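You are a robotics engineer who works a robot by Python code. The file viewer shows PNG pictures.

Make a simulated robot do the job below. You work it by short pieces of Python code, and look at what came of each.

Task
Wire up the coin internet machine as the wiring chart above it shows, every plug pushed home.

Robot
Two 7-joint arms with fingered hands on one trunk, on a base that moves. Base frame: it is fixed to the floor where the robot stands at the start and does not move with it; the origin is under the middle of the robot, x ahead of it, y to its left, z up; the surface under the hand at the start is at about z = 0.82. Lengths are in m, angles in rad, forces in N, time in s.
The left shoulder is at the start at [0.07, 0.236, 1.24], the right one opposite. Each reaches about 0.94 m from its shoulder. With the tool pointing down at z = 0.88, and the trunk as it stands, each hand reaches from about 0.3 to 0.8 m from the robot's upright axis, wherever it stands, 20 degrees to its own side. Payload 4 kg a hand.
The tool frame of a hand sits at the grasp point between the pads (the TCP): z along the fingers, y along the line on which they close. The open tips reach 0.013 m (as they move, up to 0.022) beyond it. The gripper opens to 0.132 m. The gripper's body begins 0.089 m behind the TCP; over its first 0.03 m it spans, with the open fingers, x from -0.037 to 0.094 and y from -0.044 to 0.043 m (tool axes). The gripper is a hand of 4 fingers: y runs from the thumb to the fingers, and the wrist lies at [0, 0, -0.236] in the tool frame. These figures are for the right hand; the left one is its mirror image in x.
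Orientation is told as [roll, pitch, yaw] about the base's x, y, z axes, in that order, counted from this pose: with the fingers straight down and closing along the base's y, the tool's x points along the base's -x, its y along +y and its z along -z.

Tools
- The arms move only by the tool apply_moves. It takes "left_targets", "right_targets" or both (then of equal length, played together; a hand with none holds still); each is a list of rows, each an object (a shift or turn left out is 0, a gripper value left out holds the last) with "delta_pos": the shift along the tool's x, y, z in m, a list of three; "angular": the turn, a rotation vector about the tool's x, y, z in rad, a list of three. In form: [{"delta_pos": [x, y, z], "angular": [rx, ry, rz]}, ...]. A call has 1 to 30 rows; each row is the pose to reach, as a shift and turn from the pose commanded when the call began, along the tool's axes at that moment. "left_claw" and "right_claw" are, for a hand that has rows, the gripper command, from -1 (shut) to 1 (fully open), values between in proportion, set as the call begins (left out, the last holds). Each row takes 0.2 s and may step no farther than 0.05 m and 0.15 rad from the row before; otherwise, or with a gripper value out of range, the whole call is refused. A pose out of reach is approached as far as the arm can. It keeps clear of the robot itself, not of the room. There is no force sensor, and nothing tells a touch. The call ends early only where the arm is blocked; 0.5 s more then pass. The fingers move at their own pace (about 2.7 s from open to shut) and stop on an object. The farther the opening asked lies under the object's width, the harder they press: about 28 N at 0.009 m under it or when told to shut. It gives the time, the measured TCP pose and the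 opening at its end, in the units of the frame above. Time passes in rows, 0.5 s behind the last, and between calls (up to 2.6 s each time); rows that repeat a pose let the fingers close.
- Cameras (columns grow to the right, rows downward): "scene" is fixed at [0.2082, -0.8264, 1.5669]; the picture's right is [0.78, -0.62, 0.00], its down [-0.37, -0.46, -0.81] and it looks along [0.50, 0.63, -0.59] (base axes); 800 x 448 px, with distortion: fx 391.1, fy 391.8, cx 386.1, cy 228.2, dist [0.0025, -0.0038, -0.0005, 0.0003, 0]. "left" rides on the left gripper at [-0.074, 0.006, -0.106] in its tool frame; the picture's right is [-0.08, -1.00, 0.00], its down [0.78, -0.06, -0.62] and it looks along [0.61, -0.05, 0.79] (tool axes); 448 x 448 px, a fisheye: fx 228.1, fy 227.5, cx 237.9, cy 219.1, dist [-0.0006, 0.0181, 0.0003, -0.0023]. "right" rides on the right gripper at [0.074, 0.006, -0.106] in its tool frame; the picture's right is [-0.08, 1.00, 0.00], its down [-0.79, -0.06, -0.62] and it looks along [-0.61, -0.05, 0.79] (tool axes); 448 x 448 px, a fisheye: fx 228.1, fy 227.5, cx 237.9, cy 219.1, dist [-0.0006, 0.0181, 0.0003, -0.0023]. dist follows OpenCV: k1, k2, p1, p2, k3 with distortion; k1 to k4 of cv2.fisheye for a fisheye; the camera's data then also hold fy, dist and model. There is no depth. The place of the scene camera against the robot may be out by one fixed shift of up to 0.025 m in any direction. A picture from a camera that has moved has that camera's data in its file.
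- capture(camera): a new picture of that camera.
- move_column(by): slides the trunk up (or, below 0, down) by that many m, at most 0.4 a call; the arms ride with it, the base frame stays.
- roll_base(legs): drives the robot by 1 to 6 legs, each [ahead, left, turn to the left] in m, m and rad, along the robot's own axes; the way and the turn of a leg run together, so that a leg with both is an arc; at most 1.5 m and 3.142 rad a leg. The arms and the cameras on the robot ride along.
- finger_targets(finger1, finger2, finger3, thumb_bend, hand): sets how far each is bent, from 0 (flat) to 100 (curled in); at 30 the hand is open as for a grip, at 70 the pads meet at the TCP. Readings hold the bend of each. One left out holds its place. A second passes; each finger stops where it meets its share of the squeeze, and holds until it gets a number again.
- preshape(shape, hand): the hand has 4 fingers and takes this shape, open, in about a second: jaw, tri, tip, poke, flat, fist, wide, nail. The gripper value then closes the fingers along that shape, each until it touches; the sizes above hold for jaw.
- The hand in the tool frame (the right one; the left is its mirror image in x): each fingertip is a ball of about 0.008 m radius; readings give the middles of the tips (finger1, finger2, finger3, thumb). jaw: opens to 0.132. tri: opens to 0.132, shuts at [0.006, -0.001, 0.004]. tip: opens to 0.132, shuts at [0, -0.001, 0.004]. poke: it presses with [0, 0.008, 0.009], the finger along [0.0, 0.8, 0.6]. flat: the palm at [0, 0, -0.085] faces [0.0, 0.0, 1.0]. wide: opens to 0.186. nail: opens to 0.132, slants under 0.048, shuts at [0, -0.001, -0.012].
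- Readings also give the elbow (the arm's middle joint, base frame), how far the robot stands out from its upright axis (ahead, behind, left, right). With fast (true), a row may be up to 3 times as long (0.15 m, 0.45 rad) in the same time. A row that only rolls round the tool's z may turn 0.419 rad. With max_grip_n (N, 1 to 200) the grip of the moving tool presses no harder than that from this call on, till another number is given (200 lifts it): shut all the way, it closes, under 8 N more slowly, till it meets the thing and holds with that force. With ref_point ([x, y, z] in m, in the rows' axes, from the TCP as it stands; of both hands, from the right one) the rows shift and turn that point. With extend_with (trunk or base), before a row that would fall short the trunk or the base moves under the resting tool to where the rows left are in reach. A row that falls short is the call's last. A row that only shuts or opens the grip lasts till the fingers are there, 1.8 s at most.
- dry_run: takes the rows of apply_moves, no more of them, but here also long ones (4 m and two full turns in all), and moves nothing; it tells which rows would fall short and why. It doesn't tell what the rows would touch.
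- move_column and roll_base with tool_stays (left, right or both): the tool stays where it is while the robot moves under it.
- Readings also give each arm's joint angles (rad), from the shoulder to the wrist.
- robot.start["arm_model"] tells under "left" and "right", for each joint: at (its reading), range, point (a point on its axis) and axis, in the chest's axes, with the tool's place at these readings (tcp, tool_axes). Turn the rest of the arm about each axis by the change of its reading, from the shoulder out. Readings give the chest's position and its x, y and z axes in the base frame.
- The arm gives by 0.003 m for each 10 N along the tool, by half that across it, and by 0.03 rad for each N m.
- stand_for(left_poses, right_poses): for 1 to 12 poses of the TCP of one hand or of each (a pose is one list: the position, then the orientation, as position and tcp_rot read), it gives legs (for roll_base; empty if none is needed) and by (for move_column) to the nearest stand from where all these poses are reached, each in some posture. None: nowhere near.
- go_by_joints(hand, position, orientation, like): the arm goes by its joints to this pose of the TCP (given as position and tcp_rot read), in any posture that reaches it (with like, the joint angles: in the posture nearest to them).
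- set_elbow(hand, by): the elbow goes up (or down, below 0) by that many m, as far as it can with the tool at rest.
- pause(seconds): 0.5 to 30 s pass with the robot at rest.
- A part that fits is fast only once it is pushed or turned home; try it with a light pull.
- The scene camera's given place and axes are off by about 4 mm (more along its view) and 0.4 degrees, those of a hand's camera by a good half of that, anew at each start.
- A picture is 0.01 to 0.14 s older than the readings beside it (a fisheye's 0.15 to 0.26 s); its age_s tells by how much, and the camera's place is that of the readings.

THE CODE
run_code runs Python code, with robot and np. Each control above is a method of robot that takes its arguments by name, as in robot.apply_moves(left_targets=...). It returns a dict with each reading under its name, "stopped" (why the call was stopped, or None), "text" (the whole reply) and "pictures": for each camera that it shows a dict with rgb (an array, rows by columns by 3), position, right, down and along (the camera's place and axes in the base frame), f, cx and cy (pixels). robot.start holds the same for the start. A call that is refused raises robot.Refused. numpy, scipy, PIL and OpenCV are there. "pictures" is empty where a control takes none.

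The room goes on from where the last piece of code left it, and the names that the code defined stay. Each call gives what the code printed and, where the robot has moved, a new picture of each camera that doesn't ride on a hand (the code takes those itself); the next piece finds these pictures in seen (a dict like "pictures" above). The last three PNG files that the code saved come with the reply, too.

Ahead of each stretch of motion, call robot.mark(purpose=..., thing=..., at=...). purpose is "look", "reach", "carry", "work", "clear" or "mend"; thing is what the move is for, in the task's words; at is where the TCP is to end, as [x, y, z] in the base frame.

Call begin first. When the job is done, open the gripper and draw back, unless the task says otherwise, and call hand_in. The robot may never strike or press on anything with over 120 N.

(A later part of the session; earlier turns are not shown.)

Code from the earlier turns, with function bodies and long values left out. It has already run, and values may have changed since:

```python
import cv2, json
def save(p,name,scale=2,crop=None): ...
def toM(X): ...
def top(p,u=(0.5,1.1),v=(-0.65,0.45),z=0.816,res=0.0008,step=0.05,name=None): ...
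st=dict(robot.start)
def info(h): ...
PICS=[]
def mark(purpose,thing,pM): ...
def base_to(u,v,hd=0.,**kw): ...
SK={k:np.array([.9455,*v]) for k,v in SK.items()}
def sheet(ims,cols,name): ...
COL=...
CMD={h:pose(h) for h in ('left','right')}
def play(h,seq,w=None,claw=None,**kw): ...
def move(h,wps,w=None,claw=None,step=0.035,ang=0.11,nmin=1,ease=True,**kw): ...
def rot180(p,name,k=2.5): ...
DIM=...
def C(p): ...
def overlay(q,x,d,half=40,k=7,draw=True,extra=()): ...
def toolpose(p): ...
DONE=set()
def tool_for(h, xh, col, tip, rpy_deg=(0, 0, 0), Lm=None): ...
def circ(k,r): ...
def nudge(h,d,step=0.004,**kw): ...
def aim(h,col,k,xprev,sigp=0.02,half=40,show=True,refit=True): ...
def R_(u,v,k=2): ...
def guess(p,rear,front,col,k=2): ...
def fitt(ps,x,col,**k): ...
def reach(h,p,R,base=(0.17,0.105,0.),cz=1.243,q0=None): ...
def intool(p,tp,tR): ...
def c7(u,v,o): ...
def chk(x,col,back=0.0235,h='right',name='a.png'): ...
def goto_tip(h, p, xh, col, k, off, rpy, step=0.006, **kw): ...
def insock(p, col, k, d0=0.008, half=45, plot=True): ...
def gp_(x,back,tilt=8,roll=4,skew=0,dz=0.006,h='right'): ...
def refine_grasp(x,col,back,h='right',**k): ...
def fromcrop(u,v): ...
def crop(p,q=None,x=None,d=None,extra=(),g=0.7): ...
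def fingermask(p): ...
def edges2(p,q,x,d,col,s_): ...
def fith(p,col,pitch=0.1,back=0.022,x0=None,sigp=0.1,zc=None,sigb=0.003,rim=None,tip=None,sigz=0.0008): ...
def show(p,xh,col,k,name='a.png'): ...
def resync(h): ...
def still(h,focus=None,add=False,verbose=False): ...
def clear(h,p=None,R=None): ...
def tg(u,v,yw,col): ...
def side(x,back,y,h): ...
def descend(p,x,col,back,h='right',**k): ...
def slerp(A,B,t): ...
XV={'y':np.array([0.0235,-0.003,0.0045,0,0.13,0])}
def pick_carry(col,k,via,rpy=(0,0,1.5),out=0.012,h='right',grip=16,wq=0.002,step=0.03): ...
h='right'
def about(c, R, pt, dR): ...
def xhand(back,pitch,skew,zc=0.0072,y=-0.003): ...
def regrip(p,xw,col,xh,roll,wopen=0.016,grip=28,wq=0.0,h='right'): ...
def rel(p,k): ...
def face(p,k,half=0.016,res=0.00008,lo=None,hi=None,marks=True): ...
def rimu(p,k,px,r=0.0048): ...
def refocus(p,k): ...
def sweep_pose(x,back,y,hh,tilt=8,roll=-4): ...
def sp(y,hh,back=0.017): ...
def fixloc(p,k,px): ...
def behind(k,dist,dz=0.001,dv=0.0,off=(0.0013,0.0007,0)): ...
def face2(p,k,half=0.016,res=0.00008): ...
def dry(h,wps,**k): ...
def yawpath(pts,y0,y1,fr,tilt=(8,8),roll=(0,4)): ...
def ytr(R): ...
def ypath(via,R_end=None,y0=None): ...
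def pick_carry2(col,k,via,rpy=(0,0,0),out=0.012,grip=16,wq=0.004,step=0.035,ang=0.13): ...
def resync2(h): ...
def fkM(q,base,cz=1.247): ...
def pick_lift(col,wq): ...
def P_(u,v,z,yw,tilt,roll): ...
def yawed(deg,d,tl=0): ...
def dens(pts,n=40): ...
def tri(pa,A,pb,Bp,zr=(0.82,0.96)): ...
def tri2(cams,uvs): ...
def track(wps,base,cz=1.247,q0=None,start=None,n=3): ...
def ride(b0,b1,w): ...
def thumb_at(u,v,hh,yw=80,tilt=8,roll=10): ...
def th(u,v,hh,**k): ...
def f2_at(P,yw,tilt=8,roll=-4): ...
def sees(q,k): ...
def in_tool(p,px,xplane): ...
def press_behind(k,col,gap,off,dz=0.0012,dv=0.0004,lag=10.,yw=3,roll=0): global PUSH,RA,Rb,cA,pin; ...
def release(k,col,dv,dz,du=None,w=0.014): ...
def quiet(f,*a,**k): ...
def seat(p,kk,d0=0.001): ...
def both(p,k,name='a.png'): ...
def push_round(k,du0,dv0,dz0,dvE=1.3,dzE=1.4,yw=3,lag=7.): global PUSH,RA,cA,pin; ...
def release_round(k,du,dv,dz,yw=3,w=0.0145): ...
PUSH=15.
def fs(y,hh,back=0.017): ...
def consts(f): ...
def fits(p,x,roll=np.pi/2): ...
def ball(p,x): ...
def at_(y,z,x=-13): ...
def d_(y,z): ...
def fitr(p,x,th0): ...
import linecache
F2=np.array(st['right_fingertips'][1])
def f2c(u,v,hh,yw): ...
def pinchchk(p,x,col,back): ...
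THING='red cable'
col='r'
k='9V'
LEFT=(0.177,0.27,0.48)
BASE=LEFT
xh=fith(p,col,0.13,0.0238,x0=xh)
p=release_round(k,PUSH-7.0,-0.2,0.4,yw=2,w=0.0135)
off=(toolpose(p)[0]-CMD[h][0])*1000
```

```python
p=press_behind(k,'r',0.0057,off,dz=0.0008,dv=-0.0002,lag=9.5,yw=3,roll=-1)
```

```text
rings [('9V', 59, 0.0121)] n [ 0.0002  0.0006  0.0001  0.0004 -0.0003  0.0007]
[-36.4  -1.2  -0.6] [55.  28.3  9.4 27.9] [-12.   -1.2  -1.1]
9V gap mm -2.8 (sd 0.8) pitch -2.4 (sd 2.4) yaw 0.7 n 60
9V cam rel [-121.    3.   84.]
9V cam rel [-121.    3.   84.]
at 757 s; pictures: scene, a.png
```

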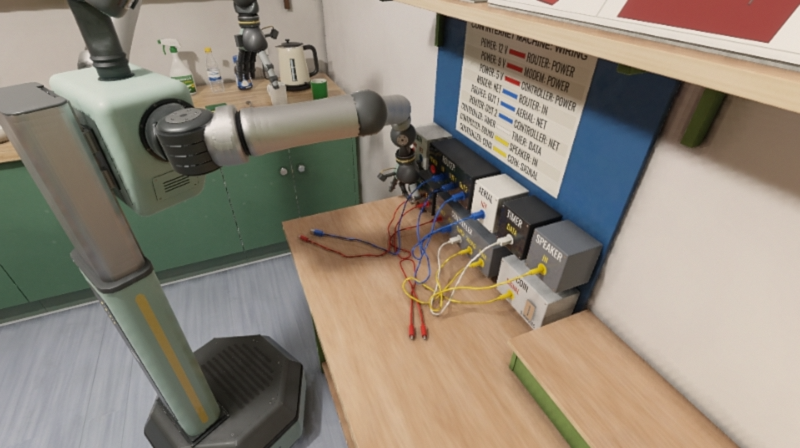

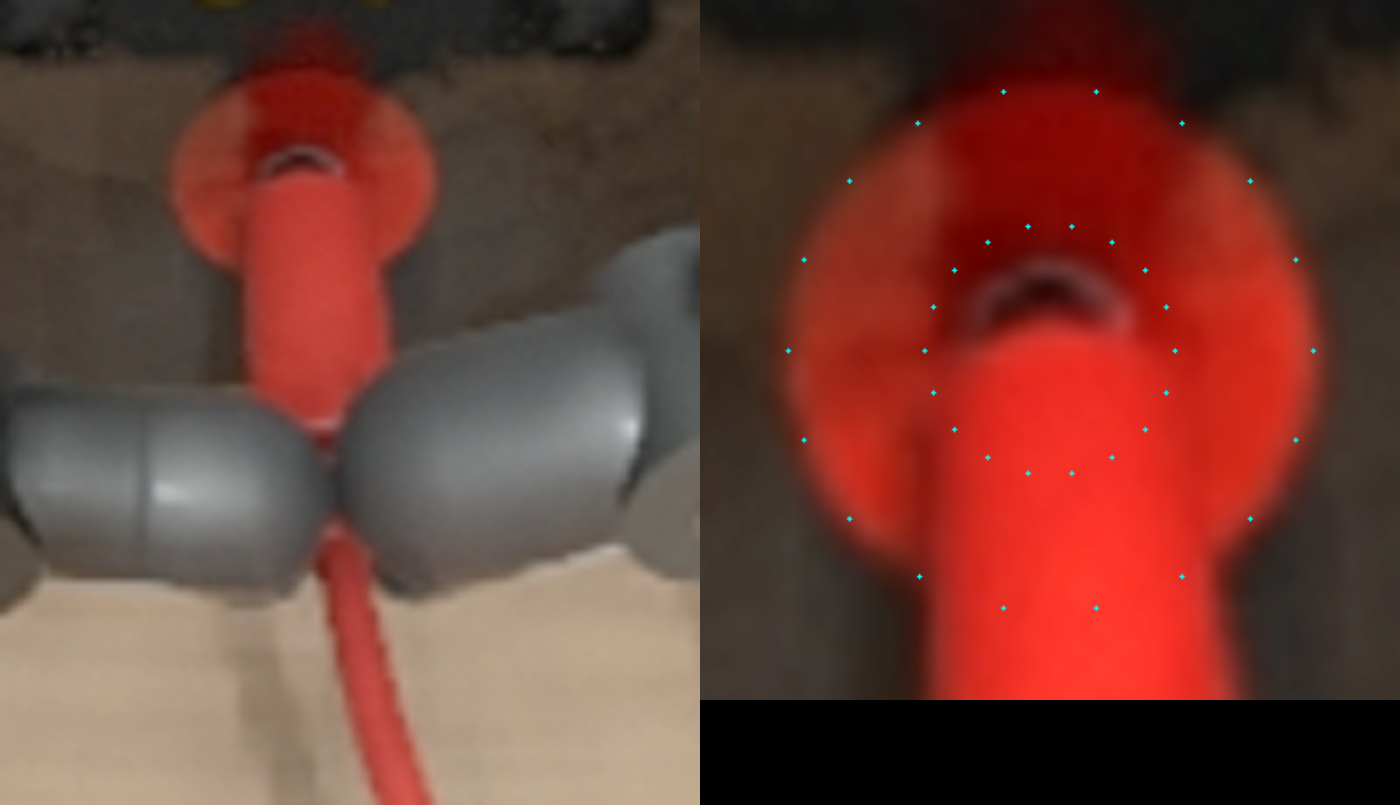

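```python
xw=insock(p,'r',k,d0=0.0055);print((xw[:3]-SK[k])*1000,np.degrees(xw[3:]));info(h);rot180(p,'b.png',2)
print(np.array(st['right_fingertips']))
```

```text
9V gap mm 5.6 (sd 0.6) pitch -3.2 (sd 2.3) yaw 1.4 n 65
[-5.5792 -0.5484 -0.4067] [-0.     -3.2142  1.3539]
right t 757.0 M [0.9067 0.2704 0.8594] rpy [-0.022  -0.112   0.0532] w 0.0001 bend [10.0, 75.0, 15.0, 89.0] q [ 1.66  0.63 -2.    1.19 -1.2   0.1   1.01] elb [0.6922 0.0695 1.2527]
[[ 0.0225  0.0926 -0.004 ]
 [-0.0005  0.0065 -0.0111]
 [-0.0232  0.0904 -0.003 ]
 [-0.0002 -0.0097 -0.0128]]
at 757 s; pictures: a.png, b.png
```

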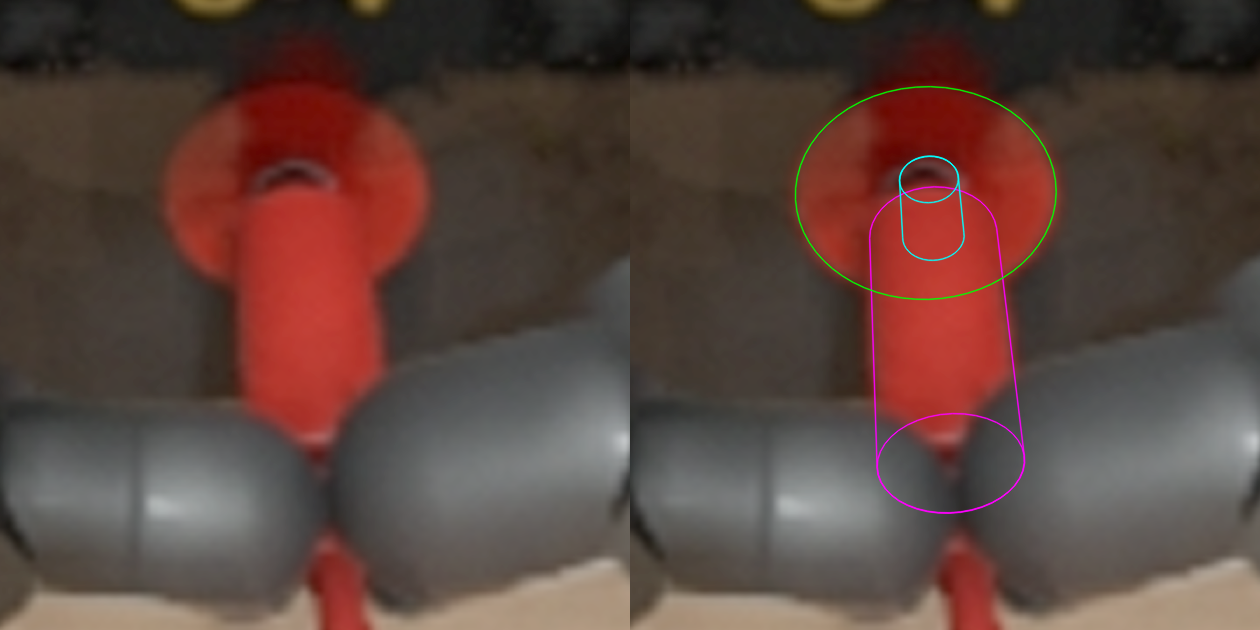

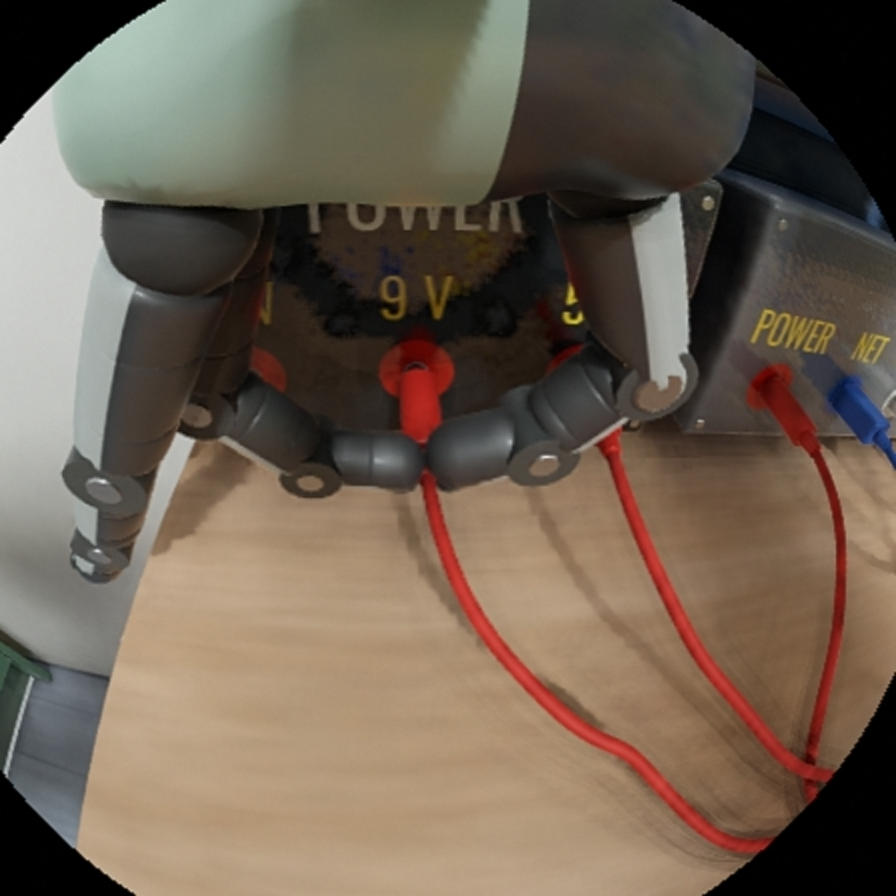

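```python
play(h,[yawed(0,[PUSH-5,0.4,1.2],-1),yawed(0,[PUSH-6,1.0,3.0],-1),yawed(0,[PUSH-4,1.2,4.0],-1.4),yawed(0,[PUSH-1.5,0.9,4.3],-1.8)])
p=still(h,k,verbose=True);print(rel(p,k),((toolpose(p)[0]-CMD[h][0])*1000).round(1));insock(p,'r',k,d0=0.002,plot=False);both(p,k,'b.png')
```

```text
rings [('9V', 59, 0.0121)] n [-0.0002  0.0002 -0.0003  0.0002  0.0004  0.0001]
[-33.9  -0.4   3.4] [-8.  -1.7 -1.2]
9V gap mm 1.4 (sd 0.8) pitch -0.9 (sd 2.8) yaw 0.3 n 35
9V cam rel [-119.    4.   88.]
9V cam rel [-119.    4.   88.]
at 759 s; pictures: scene, b.png
```

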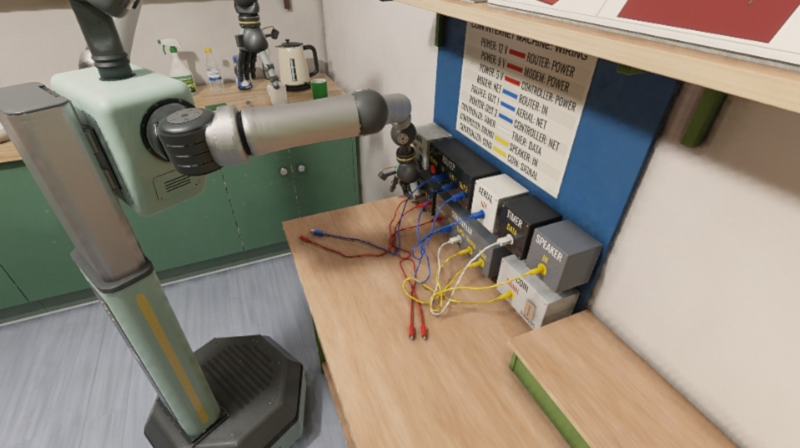

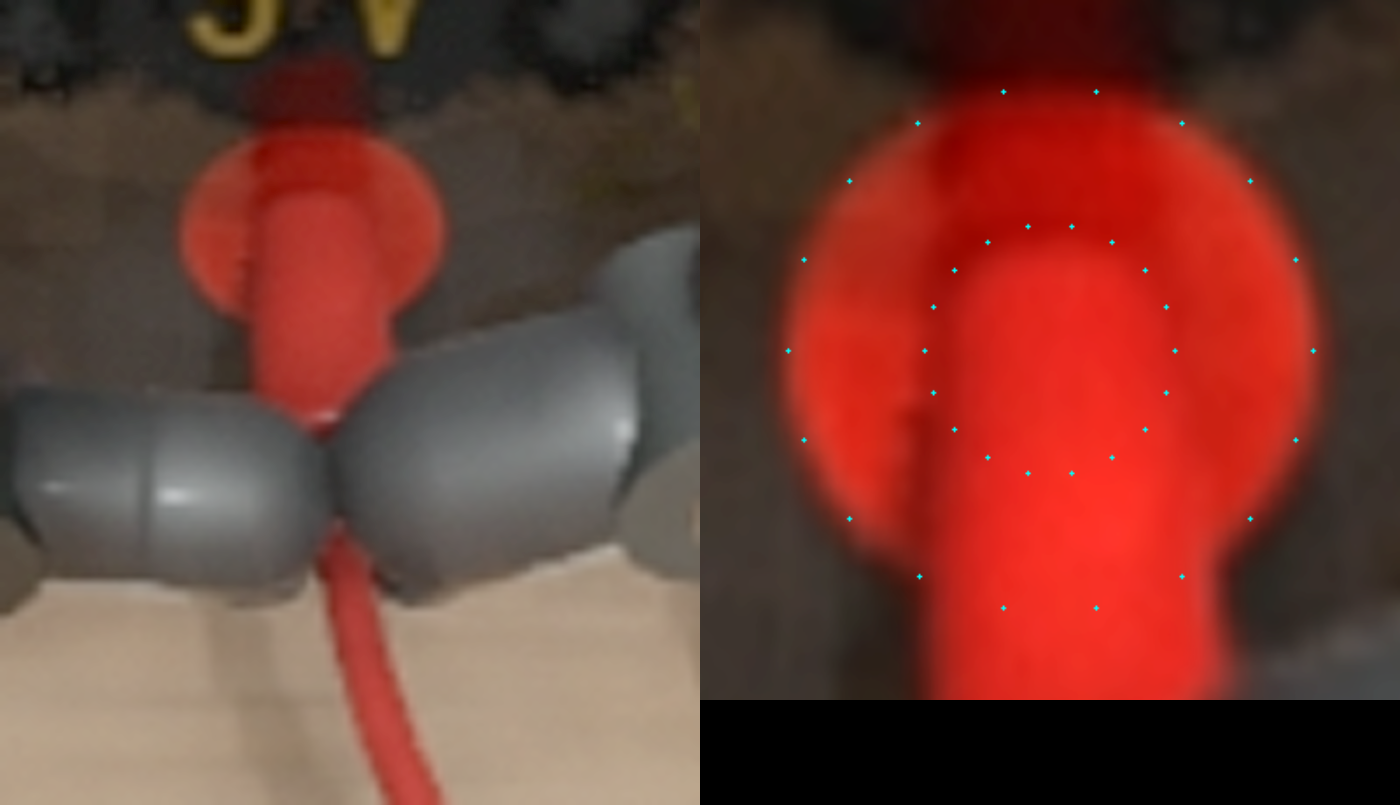

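```python
play(h,[yawed(0,[PUSH-0.5,1.5,5.0],-2),yawed(0,[PUSH+0.5,0.7,4.6],-2.2)])
mark('clear',THING,CMD[h][0]-[0.009,0,0])
p=release(k,'r',0.2,3.4,du=PUSH-8.5,w=0.0135)
def best_pic(kk,n=400):
    out=[]
    for q in PICS[-n:]:
        if q.get('h')!='right':continue
        c=toM(q['position'])-SK[kk]
        if abs(c[0]+0.116)<0.012 and abs(c[1])<0.012 and abs(c[2]-0.085)<0.012:out.append(q['id'])
    return out
print([(kk,best_pic(kk)) for kk in ('cPOW','5V','9V')])
```

```text
rings [('9V', 58, 0.0121)] n [ 0.0003  0.0002  0.0003  0.0001 -0.0005  0.0004]
[-32.5  -0.6   3.8] [ 0.5 -1.1  0.1]
9V gap mm 0.9 (sd 0.5) pitch -0.5 (sd 0.9) yaw 1.5 n 82
9V cam rel [-121.    3.   85.]
9V cam rel [-121.    3.   85.]
[('cPOW', [319, 320, 321, 322, 323, 324]), ('5V', [328, 329, 330]), ('9V', [399, 400, 401, 402, 403, 404])]
at 762 s; pictures: scene, a.png
```

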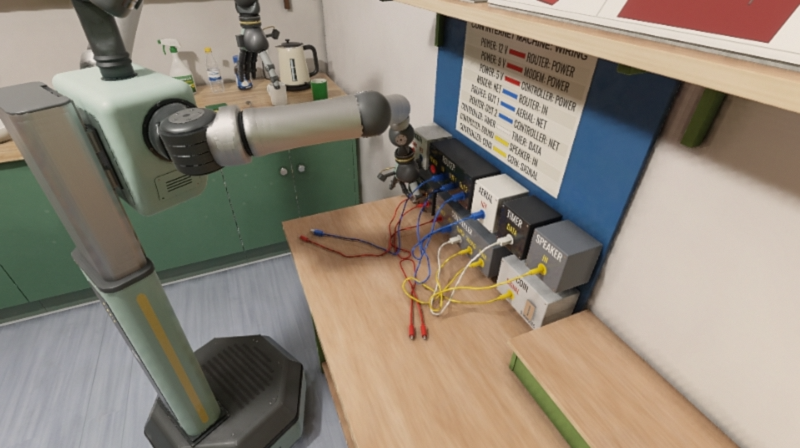

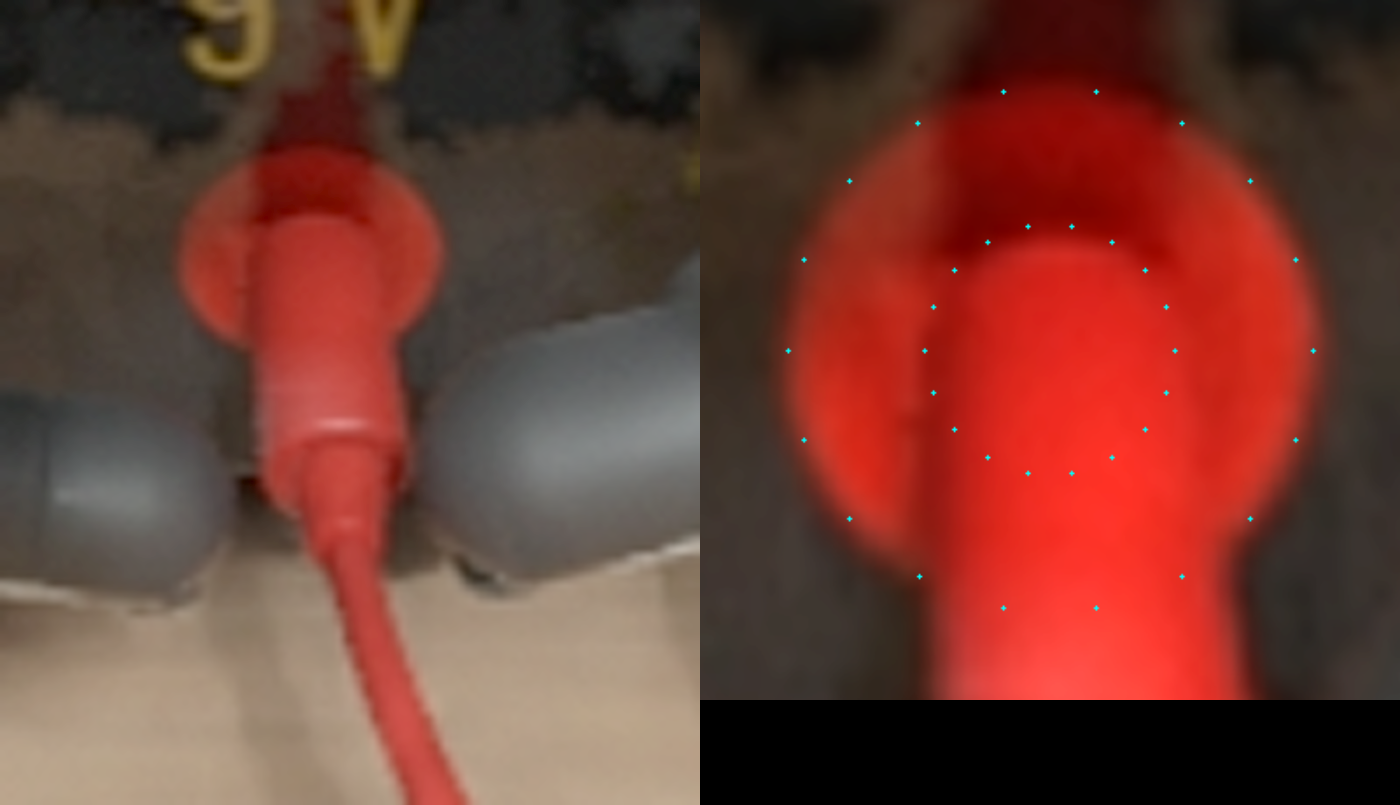

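```python
def rface(q,kk):
    im=face(q,kk,marks=False);n=im.shape[0]//2
    for r in (0.012,DIM[COL[kk]]['W']/2):
        for t in np.radians(np.arange(0,360,20)):cv2.circle(im,(int(n+r/8e-5*np.cos(t)),int(n+r/8e-5*np.sin(t))),1,(0,255,255),-1)
    return cv2.resize(im,(520,520))
L=[(PICS[324],'cPOW'),(PICS[330],'5V'),(p,'9V')]
for q,kk in L:insock(q,'r',kk,d0=0.001,plot=False)
sheet([rface(q,kk) for q,kk in L],3,'a.png')
```

```text
cPOW gap mm 1.1 (sd 0.5) pitch -1.3 (sd 0.9) yaw 0.2 n 90
5V gap mm 1.3 (sd 0.7) pitch 0.6 (sd 1.9) yaw 0.5 n 72
9V gap mm 0.9 (sd 0.5) pitch -0.5 (sd 0.9) yaw 1.5 n 82
cPOW cam rel [-120.    4.   84.]
5V cam rel [-108.   -3.   88.]
9V cam rel [-121.    3.   85.]
at 762 s; pictures: a.png
```

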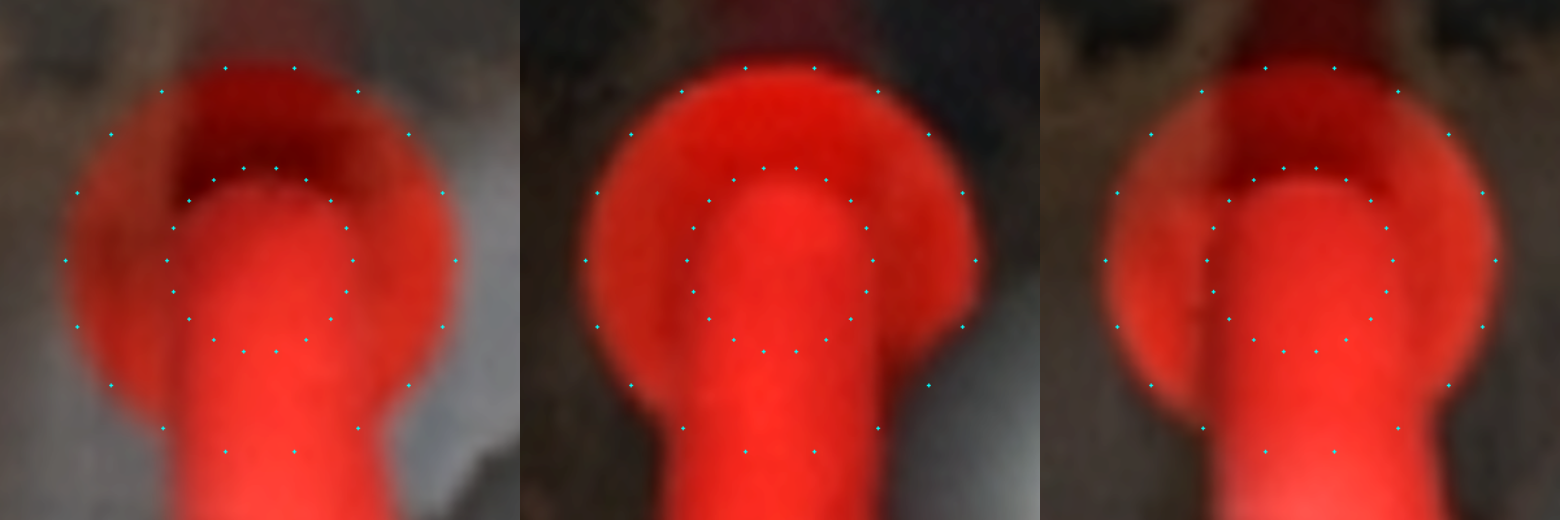

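```python
DONE.add('9V')
S1=[thumb_at(0.704,-0.195,0.03,75),thumb_at(0.704,-0.195,0.012,75),thumb_at(0.64,-0.15,0.011,60),thumb_at(0.60,-0.06,0.011,30)]
S2=[thumb_at(0.735,-0.195,0.012,75),thumb_at(0.65,-0.17,0.011,50)]
PK=[P_(0.64,-0.16,0.84,215,8,4),P_(0.64,-0.16,0.816,215,8,4)]
for B in [(0.173,0.04,0.15),(0.175,0.09,0.15),(0.175,0.09,0.25),(0.176,0.13,0.2)]:
    a=P_(0.70,0.27,0.95,70,8,8);e=ride(BASE,B,a);r0=track([a],BASE,start=CMD[h])
    r1=track(S1,B,start=e,q0=r0[3]);r2=track(S2,B,start=S1[-1],q0=r1[3]);r3=track([P_(0.62,-0.16,0.86,120,8,6),P_(0.62,-0.16,0.86,170,8,6)]+PK,B,start=S2[-1],q0=r2[3])
    print(B,e[0],ytr(e[1]),r1,r2,r3,sep='\n  ')
for w_ in S1+S2:print(w_[0].round(3),[(w_[0]+w_[1]@t).round(3) for t in ([0.0225,0.102,-0.0116],F2,[-0.023,0.103,-0.0117])])
```

```text
(0.173, 0.04, 0.15)
  [ 0.6678 -0.1295  0.95  ]
  [51.0924  8.      8.    ]
  (0, np.float64(0.22), np.float64(1.07), array([ 1.46,  0.77, -1.81,  2.22, -1.14, -0.28,  1.01]))
  (0, np.float64(0.25), np.float64(1.11), array([ 1.41,  1.11, -1.72,  2.11, -1.18, -0.07,  0.25]))
  (0, np.float64(0.18), np.float64(1.11), array([ 1.66,  0.74, -2.11,  1.91, -1.25, -0.05, -2.45]))
(0.175, 0.09, 0.15)
  [ 0.6698 -0.0795  0.95  ]
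  [51.0924  8.      8.    ]
  (0, np.float64(0.19), np.float64(1.2), array([ 1.41,  0.95, -1.76,  2.27, -1.15, -0.27,  0.88]))
  (0, np.float64(0.22), np.float64(1.24), array([ 1.36,  1.24, -1.66,  2.1 , -1.2 , -0.04,  0.11]))
  (0, np.float64(0.14), np.float64(1.24), array([ 1.65,  0.88, -2.1 ,  1.93, -1.27, -0.09, -2.57]))
(0.175, 0.09, 0.25)
  [ 0.6842 -0.0292  0.95  ]
  [56.822  8.     8.   ]
  (0, np.float64(0.15), np.float64(1.37), array([ 1.34,  1.1 , -1.7 ,  2.34, -1.17, -0.31,  0.9 ]))
  (0, np.float64(0.17), np.float64(1.4), array([ 1.17,  1.4 , -1.48,  2.16, -1.2 , -0.06,  0.1 ]))
  (0, np.float64(0.09), np.float64(1.4), array([ 1.61,  1.05, -2.05,  2.  , -1.32, -0.14, -2.56]))
(0.176, 0.13, 0.2)
  [ 0.6786 -0.0145  0.95  ]
  [53.9572  8.      8.    ]
  (0, np.float64(0.14), np.float64(1.39), array([ 1.31,  1.16, -1.66,  2.33, -1.17, -0.27,  0.76]))
  (0, np.float64(0.18), np.float64(1.41), array([ 1.18,  1.41, -1.48,  2.1 , -1.21, -0.02, -0.01]))
  (0, np.float64(0.07), np.float64(1.41), array([ 1.61,  1.08, -2.05,  1.96, -1.31, -0.14, -2.68]))
[ 0.655 -0.182  0.863] [array([ 0.553, -0.18 ,  0.889]), array([ 0.607, -0.169,  0.867]), array([ 0.565, -0.136,  0.896])]
[ 0.655 -0.182  0.845] [array([ 0.553, -0.18 ,  0.871]), array([ 0.607, -0.169,  0.849]), array([ 0.565, -0.136,  0.878])]
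[ 0.596 -0.125  0.844] [array([ 0.498, -0.096,  0.87 ]), array([ 0.553, -0.1  ,  0.848]), array([ 0.521, -0.057,  0.877])]
[ 0.574 -0.017  0.844] [array([0.504, 0.057, 0.87 ]), array([0.55 , 0.027, 0.848]), array([0.543, 0.08 , 0.877])]
[ 0.686 -0.182  0.845] [array([ 0.584, -0.18 ,  0.871]), array([ 0.638, -0.169,  0.849]), array([ 0.596, -0.136,  0.878])]
[ 0.611 -0.138  0.844] [array([ 0.52 , -0.093,  0.87 ]), array([ 0.573, -0.105,  0.848]), array([ 0.549, -0.058,  0.877])]
at 762 s; pictures: none, as the robot has not moved
```

```python
c0,Rr=CMD[h];RB=(0.175,0.09,0.15)
a=P_(0.70,0.27,0.95,72,8,8)
mark('clear',THING,a[0])
move(h,[(c0+[-0.010,0,0.018],Rr)],step=0.012,ease=False)
move(h,[P_(0.84,0.285,0.915,12,9,2),a],step=0.035,ang=0.14,w=0.085)
tw=thumb_at(0.704,-0.197,0.034,72)
mark('reach',THING,tw[0])
base_to(*RB);BASE=RB;resync2(h);info(h)
W=[(tw[0]+[0,0.02,0.03],tw[1]),tw];r=track(W,BASE,start=CMD[h]);assert r[0]<0.002
move(h,W,step=0.03);info(h)
p=still(h);rot180(p,'a.png',2);top(C(p),u=(0.6,0.88),v=(-0.26,0.12),z=0.8255,res=0.0004,step=0.02,name='c.png')
tp,tR=toolpose(p);print([(tp+tR@t).round(4) for t in np.array(st['right_fingertips'])])
```

```text
base M [0.1748 0.0951 0.    ] 0.1561849872731944
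right t 767.7 M [ 0.671  -0.0762  0.951 ] rpy [ 0.141  -0.14    0.9082] w 0.0824 bend [6.0, 45.0, 0.0, 45.0] q [ 1.91  1.02 -1.93  2.06 -1.25  0.22  0.28] elb [ 0.5186 -0.3736  1.296 ]
right t 769.3 M [ 0.6554 -0.1822  0.8667] rpy [ 0.18   -0.143   1.2342] w 0.0824 bend [6.0, 45.0, 0.0, 45.0] q [ 1.8   1.18 -2.08  1.9  -1.2   0.2  -0.39] elb [ 0.4799 -0.4103  1.2639]
[array([ 0.559 , -0.1756,  0.8868]), array([ 0.6084, -0.1654,  0.8709]), array([ 0.5688, -0.132 ,  0.9006]), array([ 0.7047, -0.1975,  0.8539])]
at 770 s; pictures: scene, a.png, c.png
```

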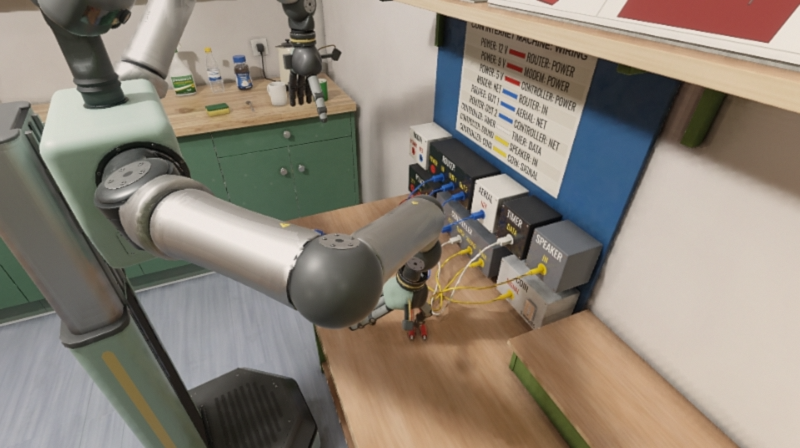

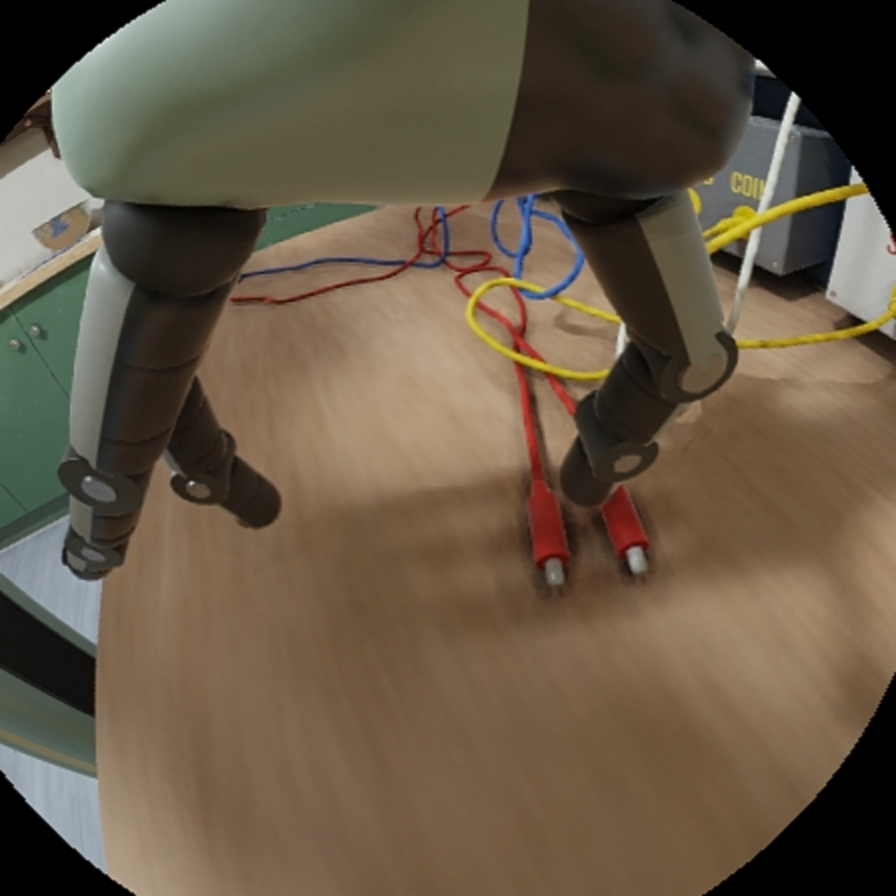

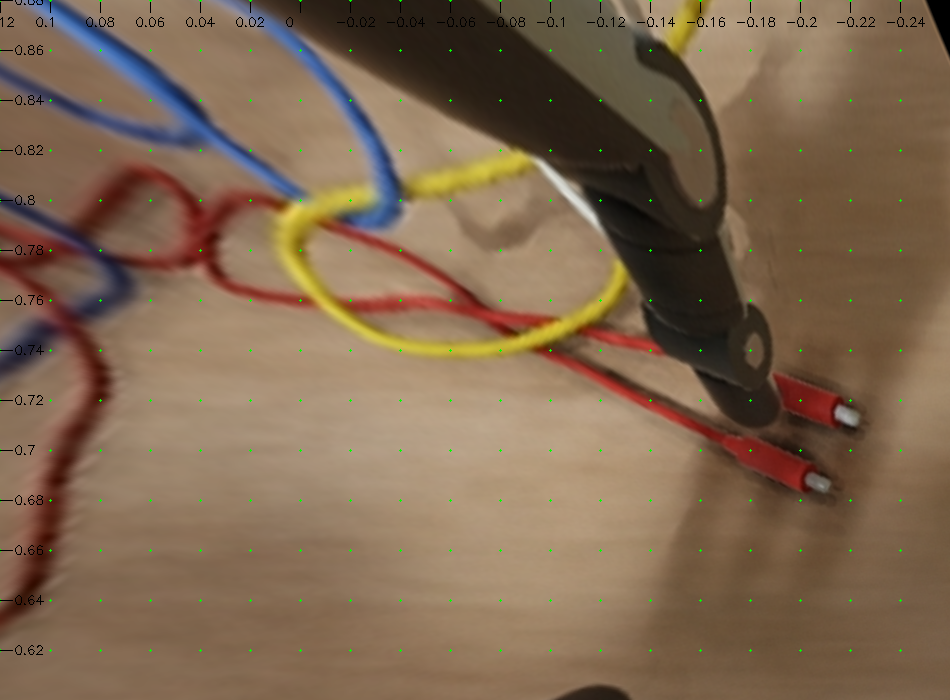

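```python
TH=np.array(st['right_fingertips'][3]);off=tp-CMD[h][0];print(off*1000)
def thc(u,v,hh,yw):
    a,R=thumb_at(u,v,hh,yw);return a-off*[1,1,0]-[0,0,0.0005],R
W=[thc(0.7085,-0.195,0.022,70),thc(0.7085,-0.194,0.0105,70)]
W2=[thc(0.682,-0.167,0.0098,62),thc(0.657,-0.12,0.0098,52),thc(0.647,-0.07,0.0098,42),thc(0.65,-0.02,0.0098,35)]
r=track(W+W2,BASE,start=CMD[h]);assert r[0]<0.002
mark('work',THING,W2[-1][0])
move(h,W,step=0.01);move(h,W2,step=0.02)
c0,Rr=CMD[h];tw=thc(0.735,-0.198,0.034,65)
mark('reach',THING,tw[0])
move(h,[(c0+[0.002,-0.004,0.022],Rr),thc(0.68,-0.12,0.045,52),tw],step=0.03)
p=still(h);rot180(p,'a.png',2);top(C(p),u=(0.54,0.88),v=(-0.26,0.12),z=0.8255,res=0.0004,step=0.02,name='c.png')
```

```text
[ 0.432   0.1471 -0.8167]
at 777 s; pictures: scene, a.png, c.png
```

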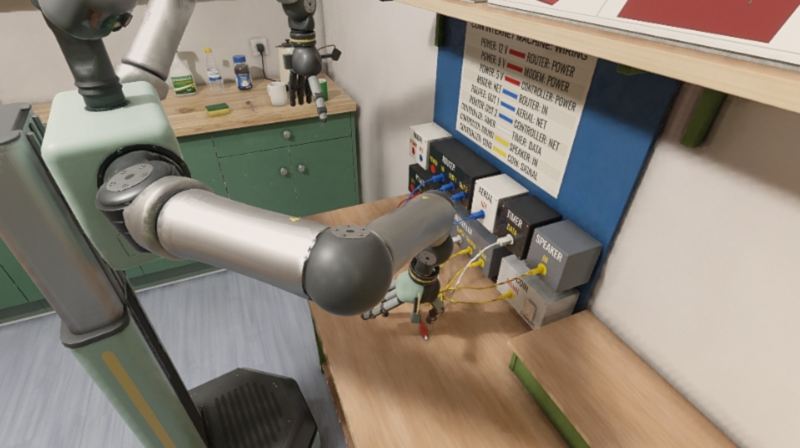

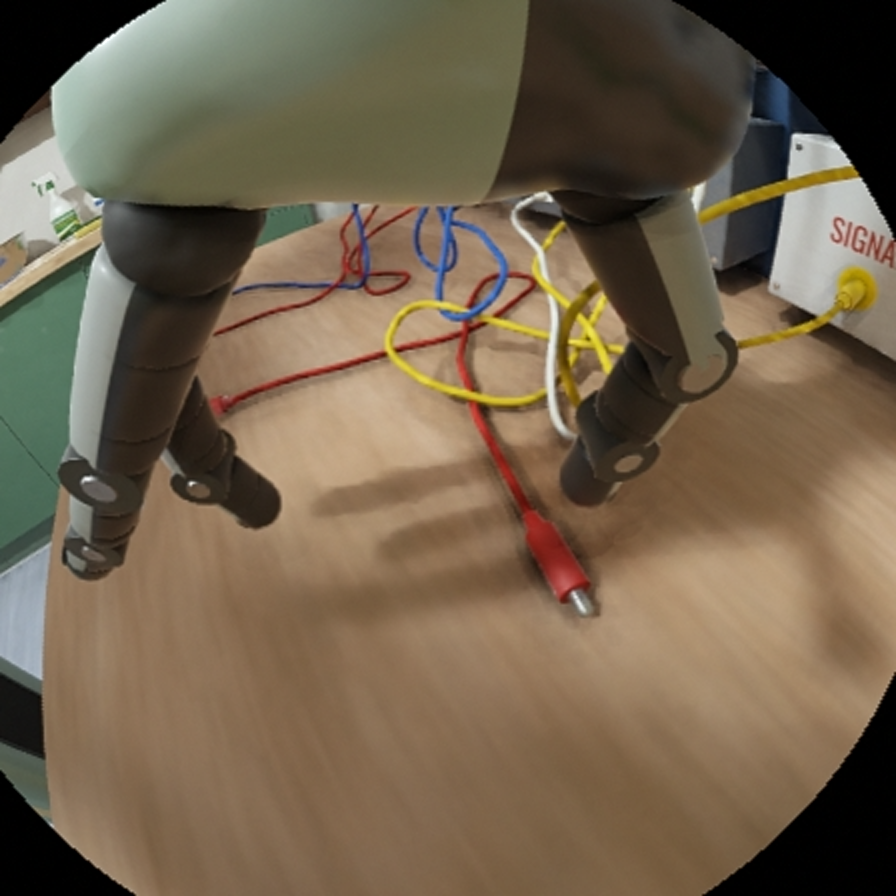

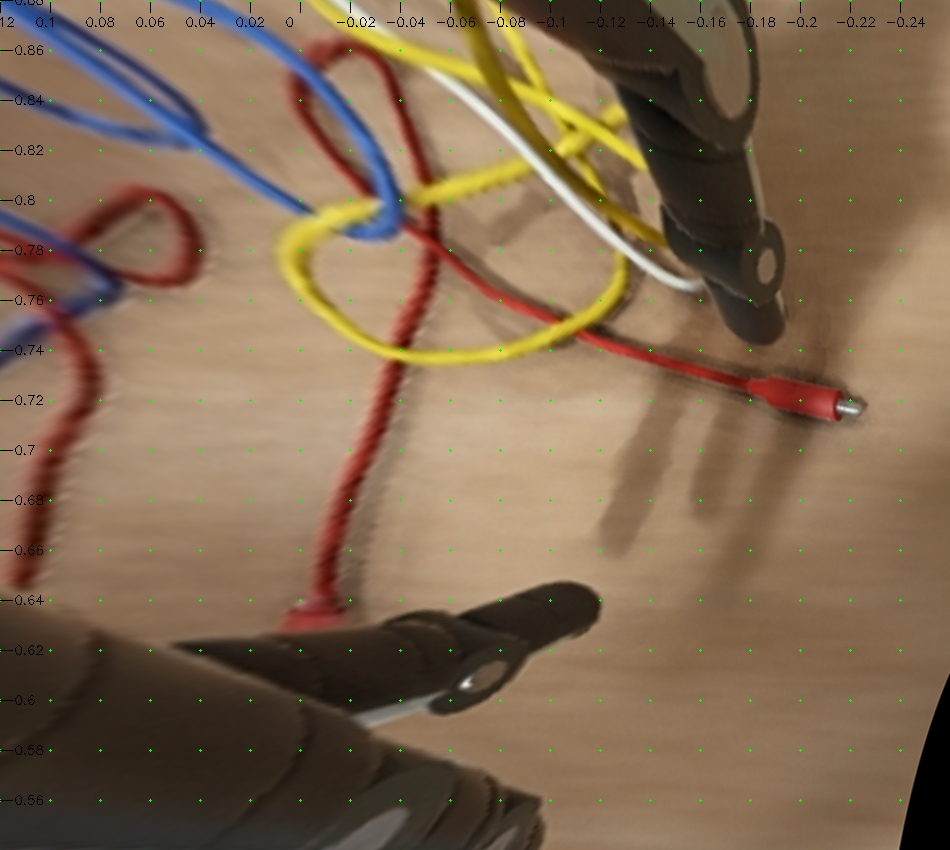

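```python
W=[thc(0.739,-0.196,0.022,65),thc(0.739,-0.195,0.0105,66)]
W2=[thc(0.70,-0.178,0.0098,68),thc(0.67,-0.153,0.0098,68),thc(0.655,-0.133,0.0098,68)]
r=track(W+W2,BASE,start=CMD[h]);assert r[0]<0.002
mark('work',THING,W2[-1][0])
move(h,W,step=0.01);move(h,W2,step=0.02)
c0,Rr=CMD[h]
move(h,[(c0+[0.003,-0.003,0.022],Rr)],step=0.012)
p=still(h);rot180(p,'a.png',2);top(C(p),u=(0.54,0.88),v=(-0.26,0.12),z=0.8255,res=0.0004,step=0.02,name='c.png')
```

```text
at 781 s; pictures: scene, a.png, c.png
```

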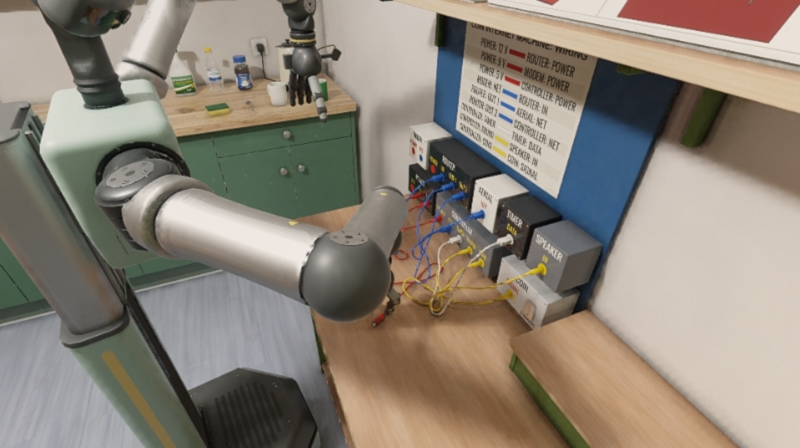

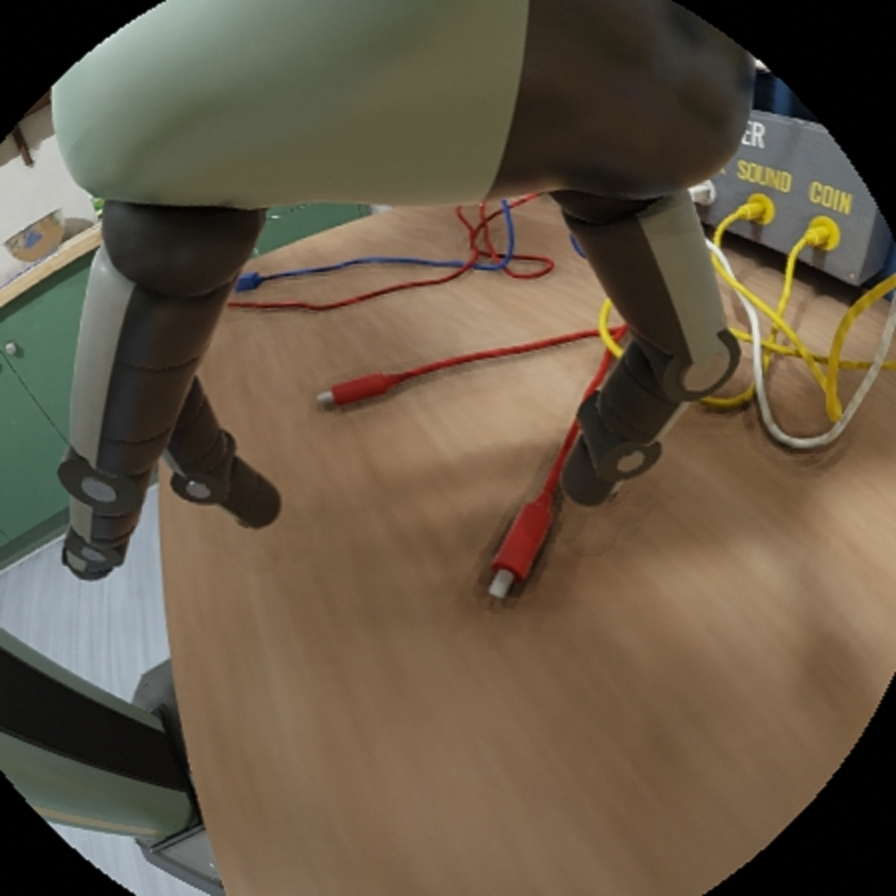

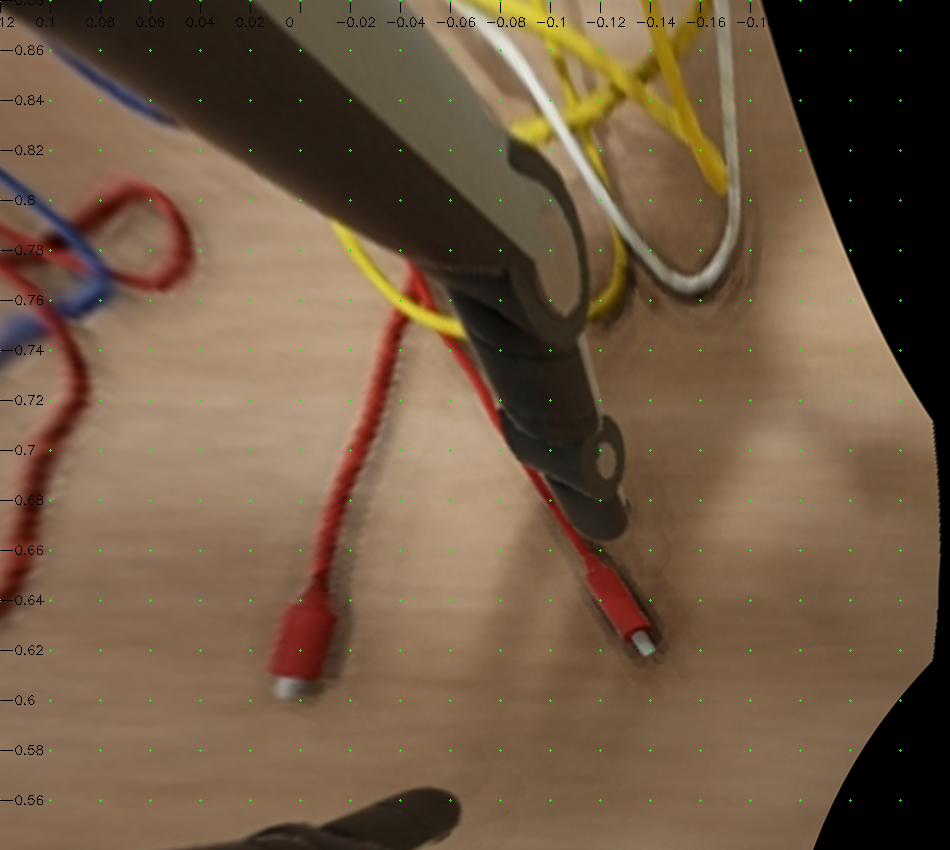

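```python
col='r';k='12V'
x=fitt([p],guess(p,(535,510),(508,572),'r'),'r');x=fitt([p],x,'r');x[5]%=2*np.pi;print(np.degrees(x[5]))
g,Rg=gp_(x,0.0245,roll=3,skew=3,dz=0.0068)
W=[P_(0.62,-0.12,0.868,110,8,7),P_(0.635,-0.122,0.86,165,8,5),(g+[0,0,0.03],Rg),(g+[0,0,0.02],Rg)]
r=track(W+[(g,Rg)],BASE,start=CMD[h]);print(r);assert r[0]<0.002
mark('reach',THING,g);move(h,W,step=0.02,ang=0.14,w=0.0215);info(h)
p=still(h);x2=fitt([p],x,'r');rot180(p,'a.png',2);save(overlay(C(p),x2,DIM['r']),'b.png',1)
```

```text
fit [ 0.6258 -0.1358  0.8265 -0.     -0.0002 -2.5743] sd [0.0002 0.0002 0.0003 0.0001 0.0049 0.0075] n [87] {}
fit [ 0.6258 -0.1358  0.8265 -0.     -0.     -2.5741] sd [0.0002 0.0002 0.0003 0.0001 0.0049 0.0077] n [86] {}
212.51417053132087
(0, np.float64(0.17), np.float64(1.14), array([ 1.66,  0.78, -2.1 ,  1.9 , -1.25, -0.05, -2.52]))
right t 786.3 M [ 0.6457 -0.1253  0.8354] rpy [ 0.053  -0.142  -2.5288] w 0.0215 bend [1.0, 69.0, 1.0, 52.0] q [ 1.86  0.76 -2.28  1.98 -1.17  0.04 -2.46] elb [ 0.569  -0.3078  1.2939]
fit [ 0.6247 -0.133   0.8263  0.      0.002   3.7017] sd [0.0003 0.0002 0.0003 0.0001 0.0049 0.0058] n [106] {}
at 787 s; pictures: scene, a.png, b.png
```

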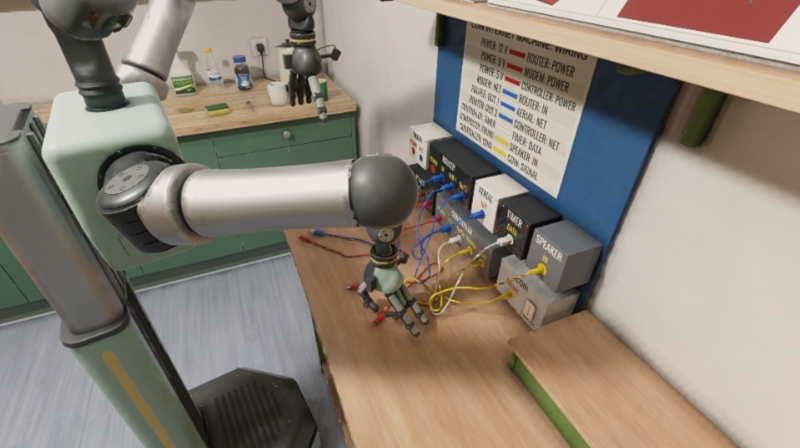

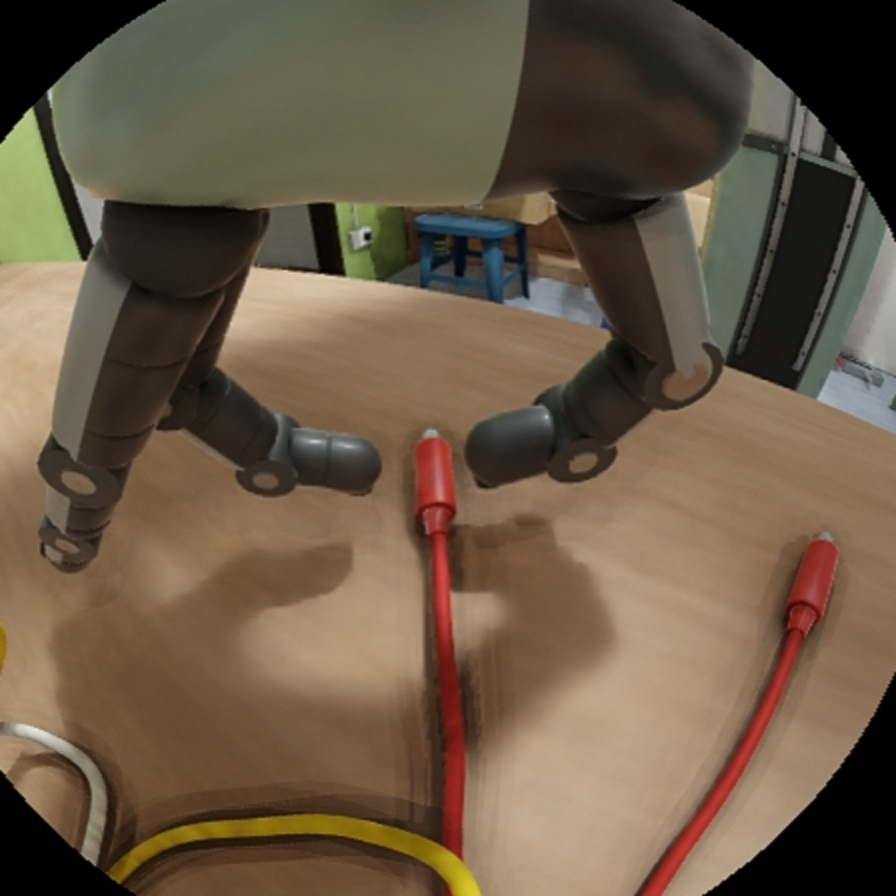

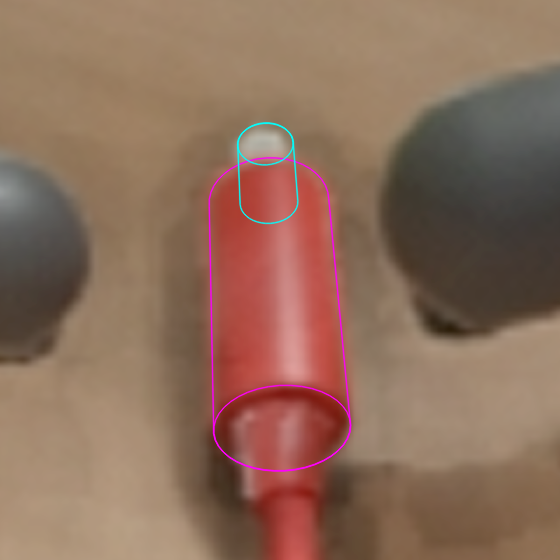

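```python
p,x=descend(p,x2,'r',0.0245,roll=3,skew=3,dz=0.0066)
W1=[P_(0.625,-0.105,0.865,195,8,4),P_(0.61,-0.075,0.895,160,8,4),P_(0.612,-0.045,0.90,125,8,4)]
r1=track(W1,BASE,start=CMD[h]);print(r1);assert r1[0]<0.002
pt,Rt=tool_for(h,XV[col],col,SK[k]-[0.012,0,0],(0,0,2));pt=pt-[0.001,0.0005,0];print(pt,ytr(Rt))
for L_ in (LEFT,(0.177,0.30,0.48)):
    e=ride(BASE,L_,W1[-1]);print(e[0],ytr(e[1]))
    W2=[P_(0.70,0.33,0.905,80,8,3),P_(0.79,0.335,0.90,22,8,2),(pt-[0.035,0,-0.006],Rt),(pt,Rt)]
    r2=track(W2+[(pt+[0.03,0,0],Rt)],L_,start=e,q0=r1[3]);print(r2)
```

```text
fit [ 0.6247 -0.133   0.8263  0.      0.002   3.7014] sd [0.0003 0.0002 0.0003 0.0001 0.0049 0.0058] n [106] {}
tool-cmd mm [-0.3  0.3  0.2]
fit [ 0.6248 -0.1347  0.8264 -0.      0.0018  3.706 ] sd [0.0003 0.0002 0.0003 0.0001 0.0048 0.0052] n [112] {}
tool-cmd mm [-0.2  0.5  3. ] tips h [0.0107, 0.0096, 0.0183, 0.0096] pinch-plug (plug axes) mm [-1.  -1.5  3.7]
(0, np.float64(0.18), np.float64(0.82), array([ 1.78,  0.82, -1.98,  2.09, -1.23,  0.16, -0.78]))
[0.8982 0.3273 0.8646] [ 3.9829  7.4955 -0.261 ]
[0.6342 0.2839 0.9   ] [143.9076   8.       4.    ]
(0, np.float64(0.22), np.float64(0.83), array([ 1.56,  0.45, -1.87,  0.91, -1.25,  0.08,  0.9 ]))
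[0.6342 0.3139 0.9   ] [143.9076   8.       4.    ]
(0, np.float64(0.23), np.float64(0.89), array([ 1.57,  0.54, -1.87,  1.  , -1.24,  0.06,  0.9 ]))
at 789 s; pictures: scene, a.png
```

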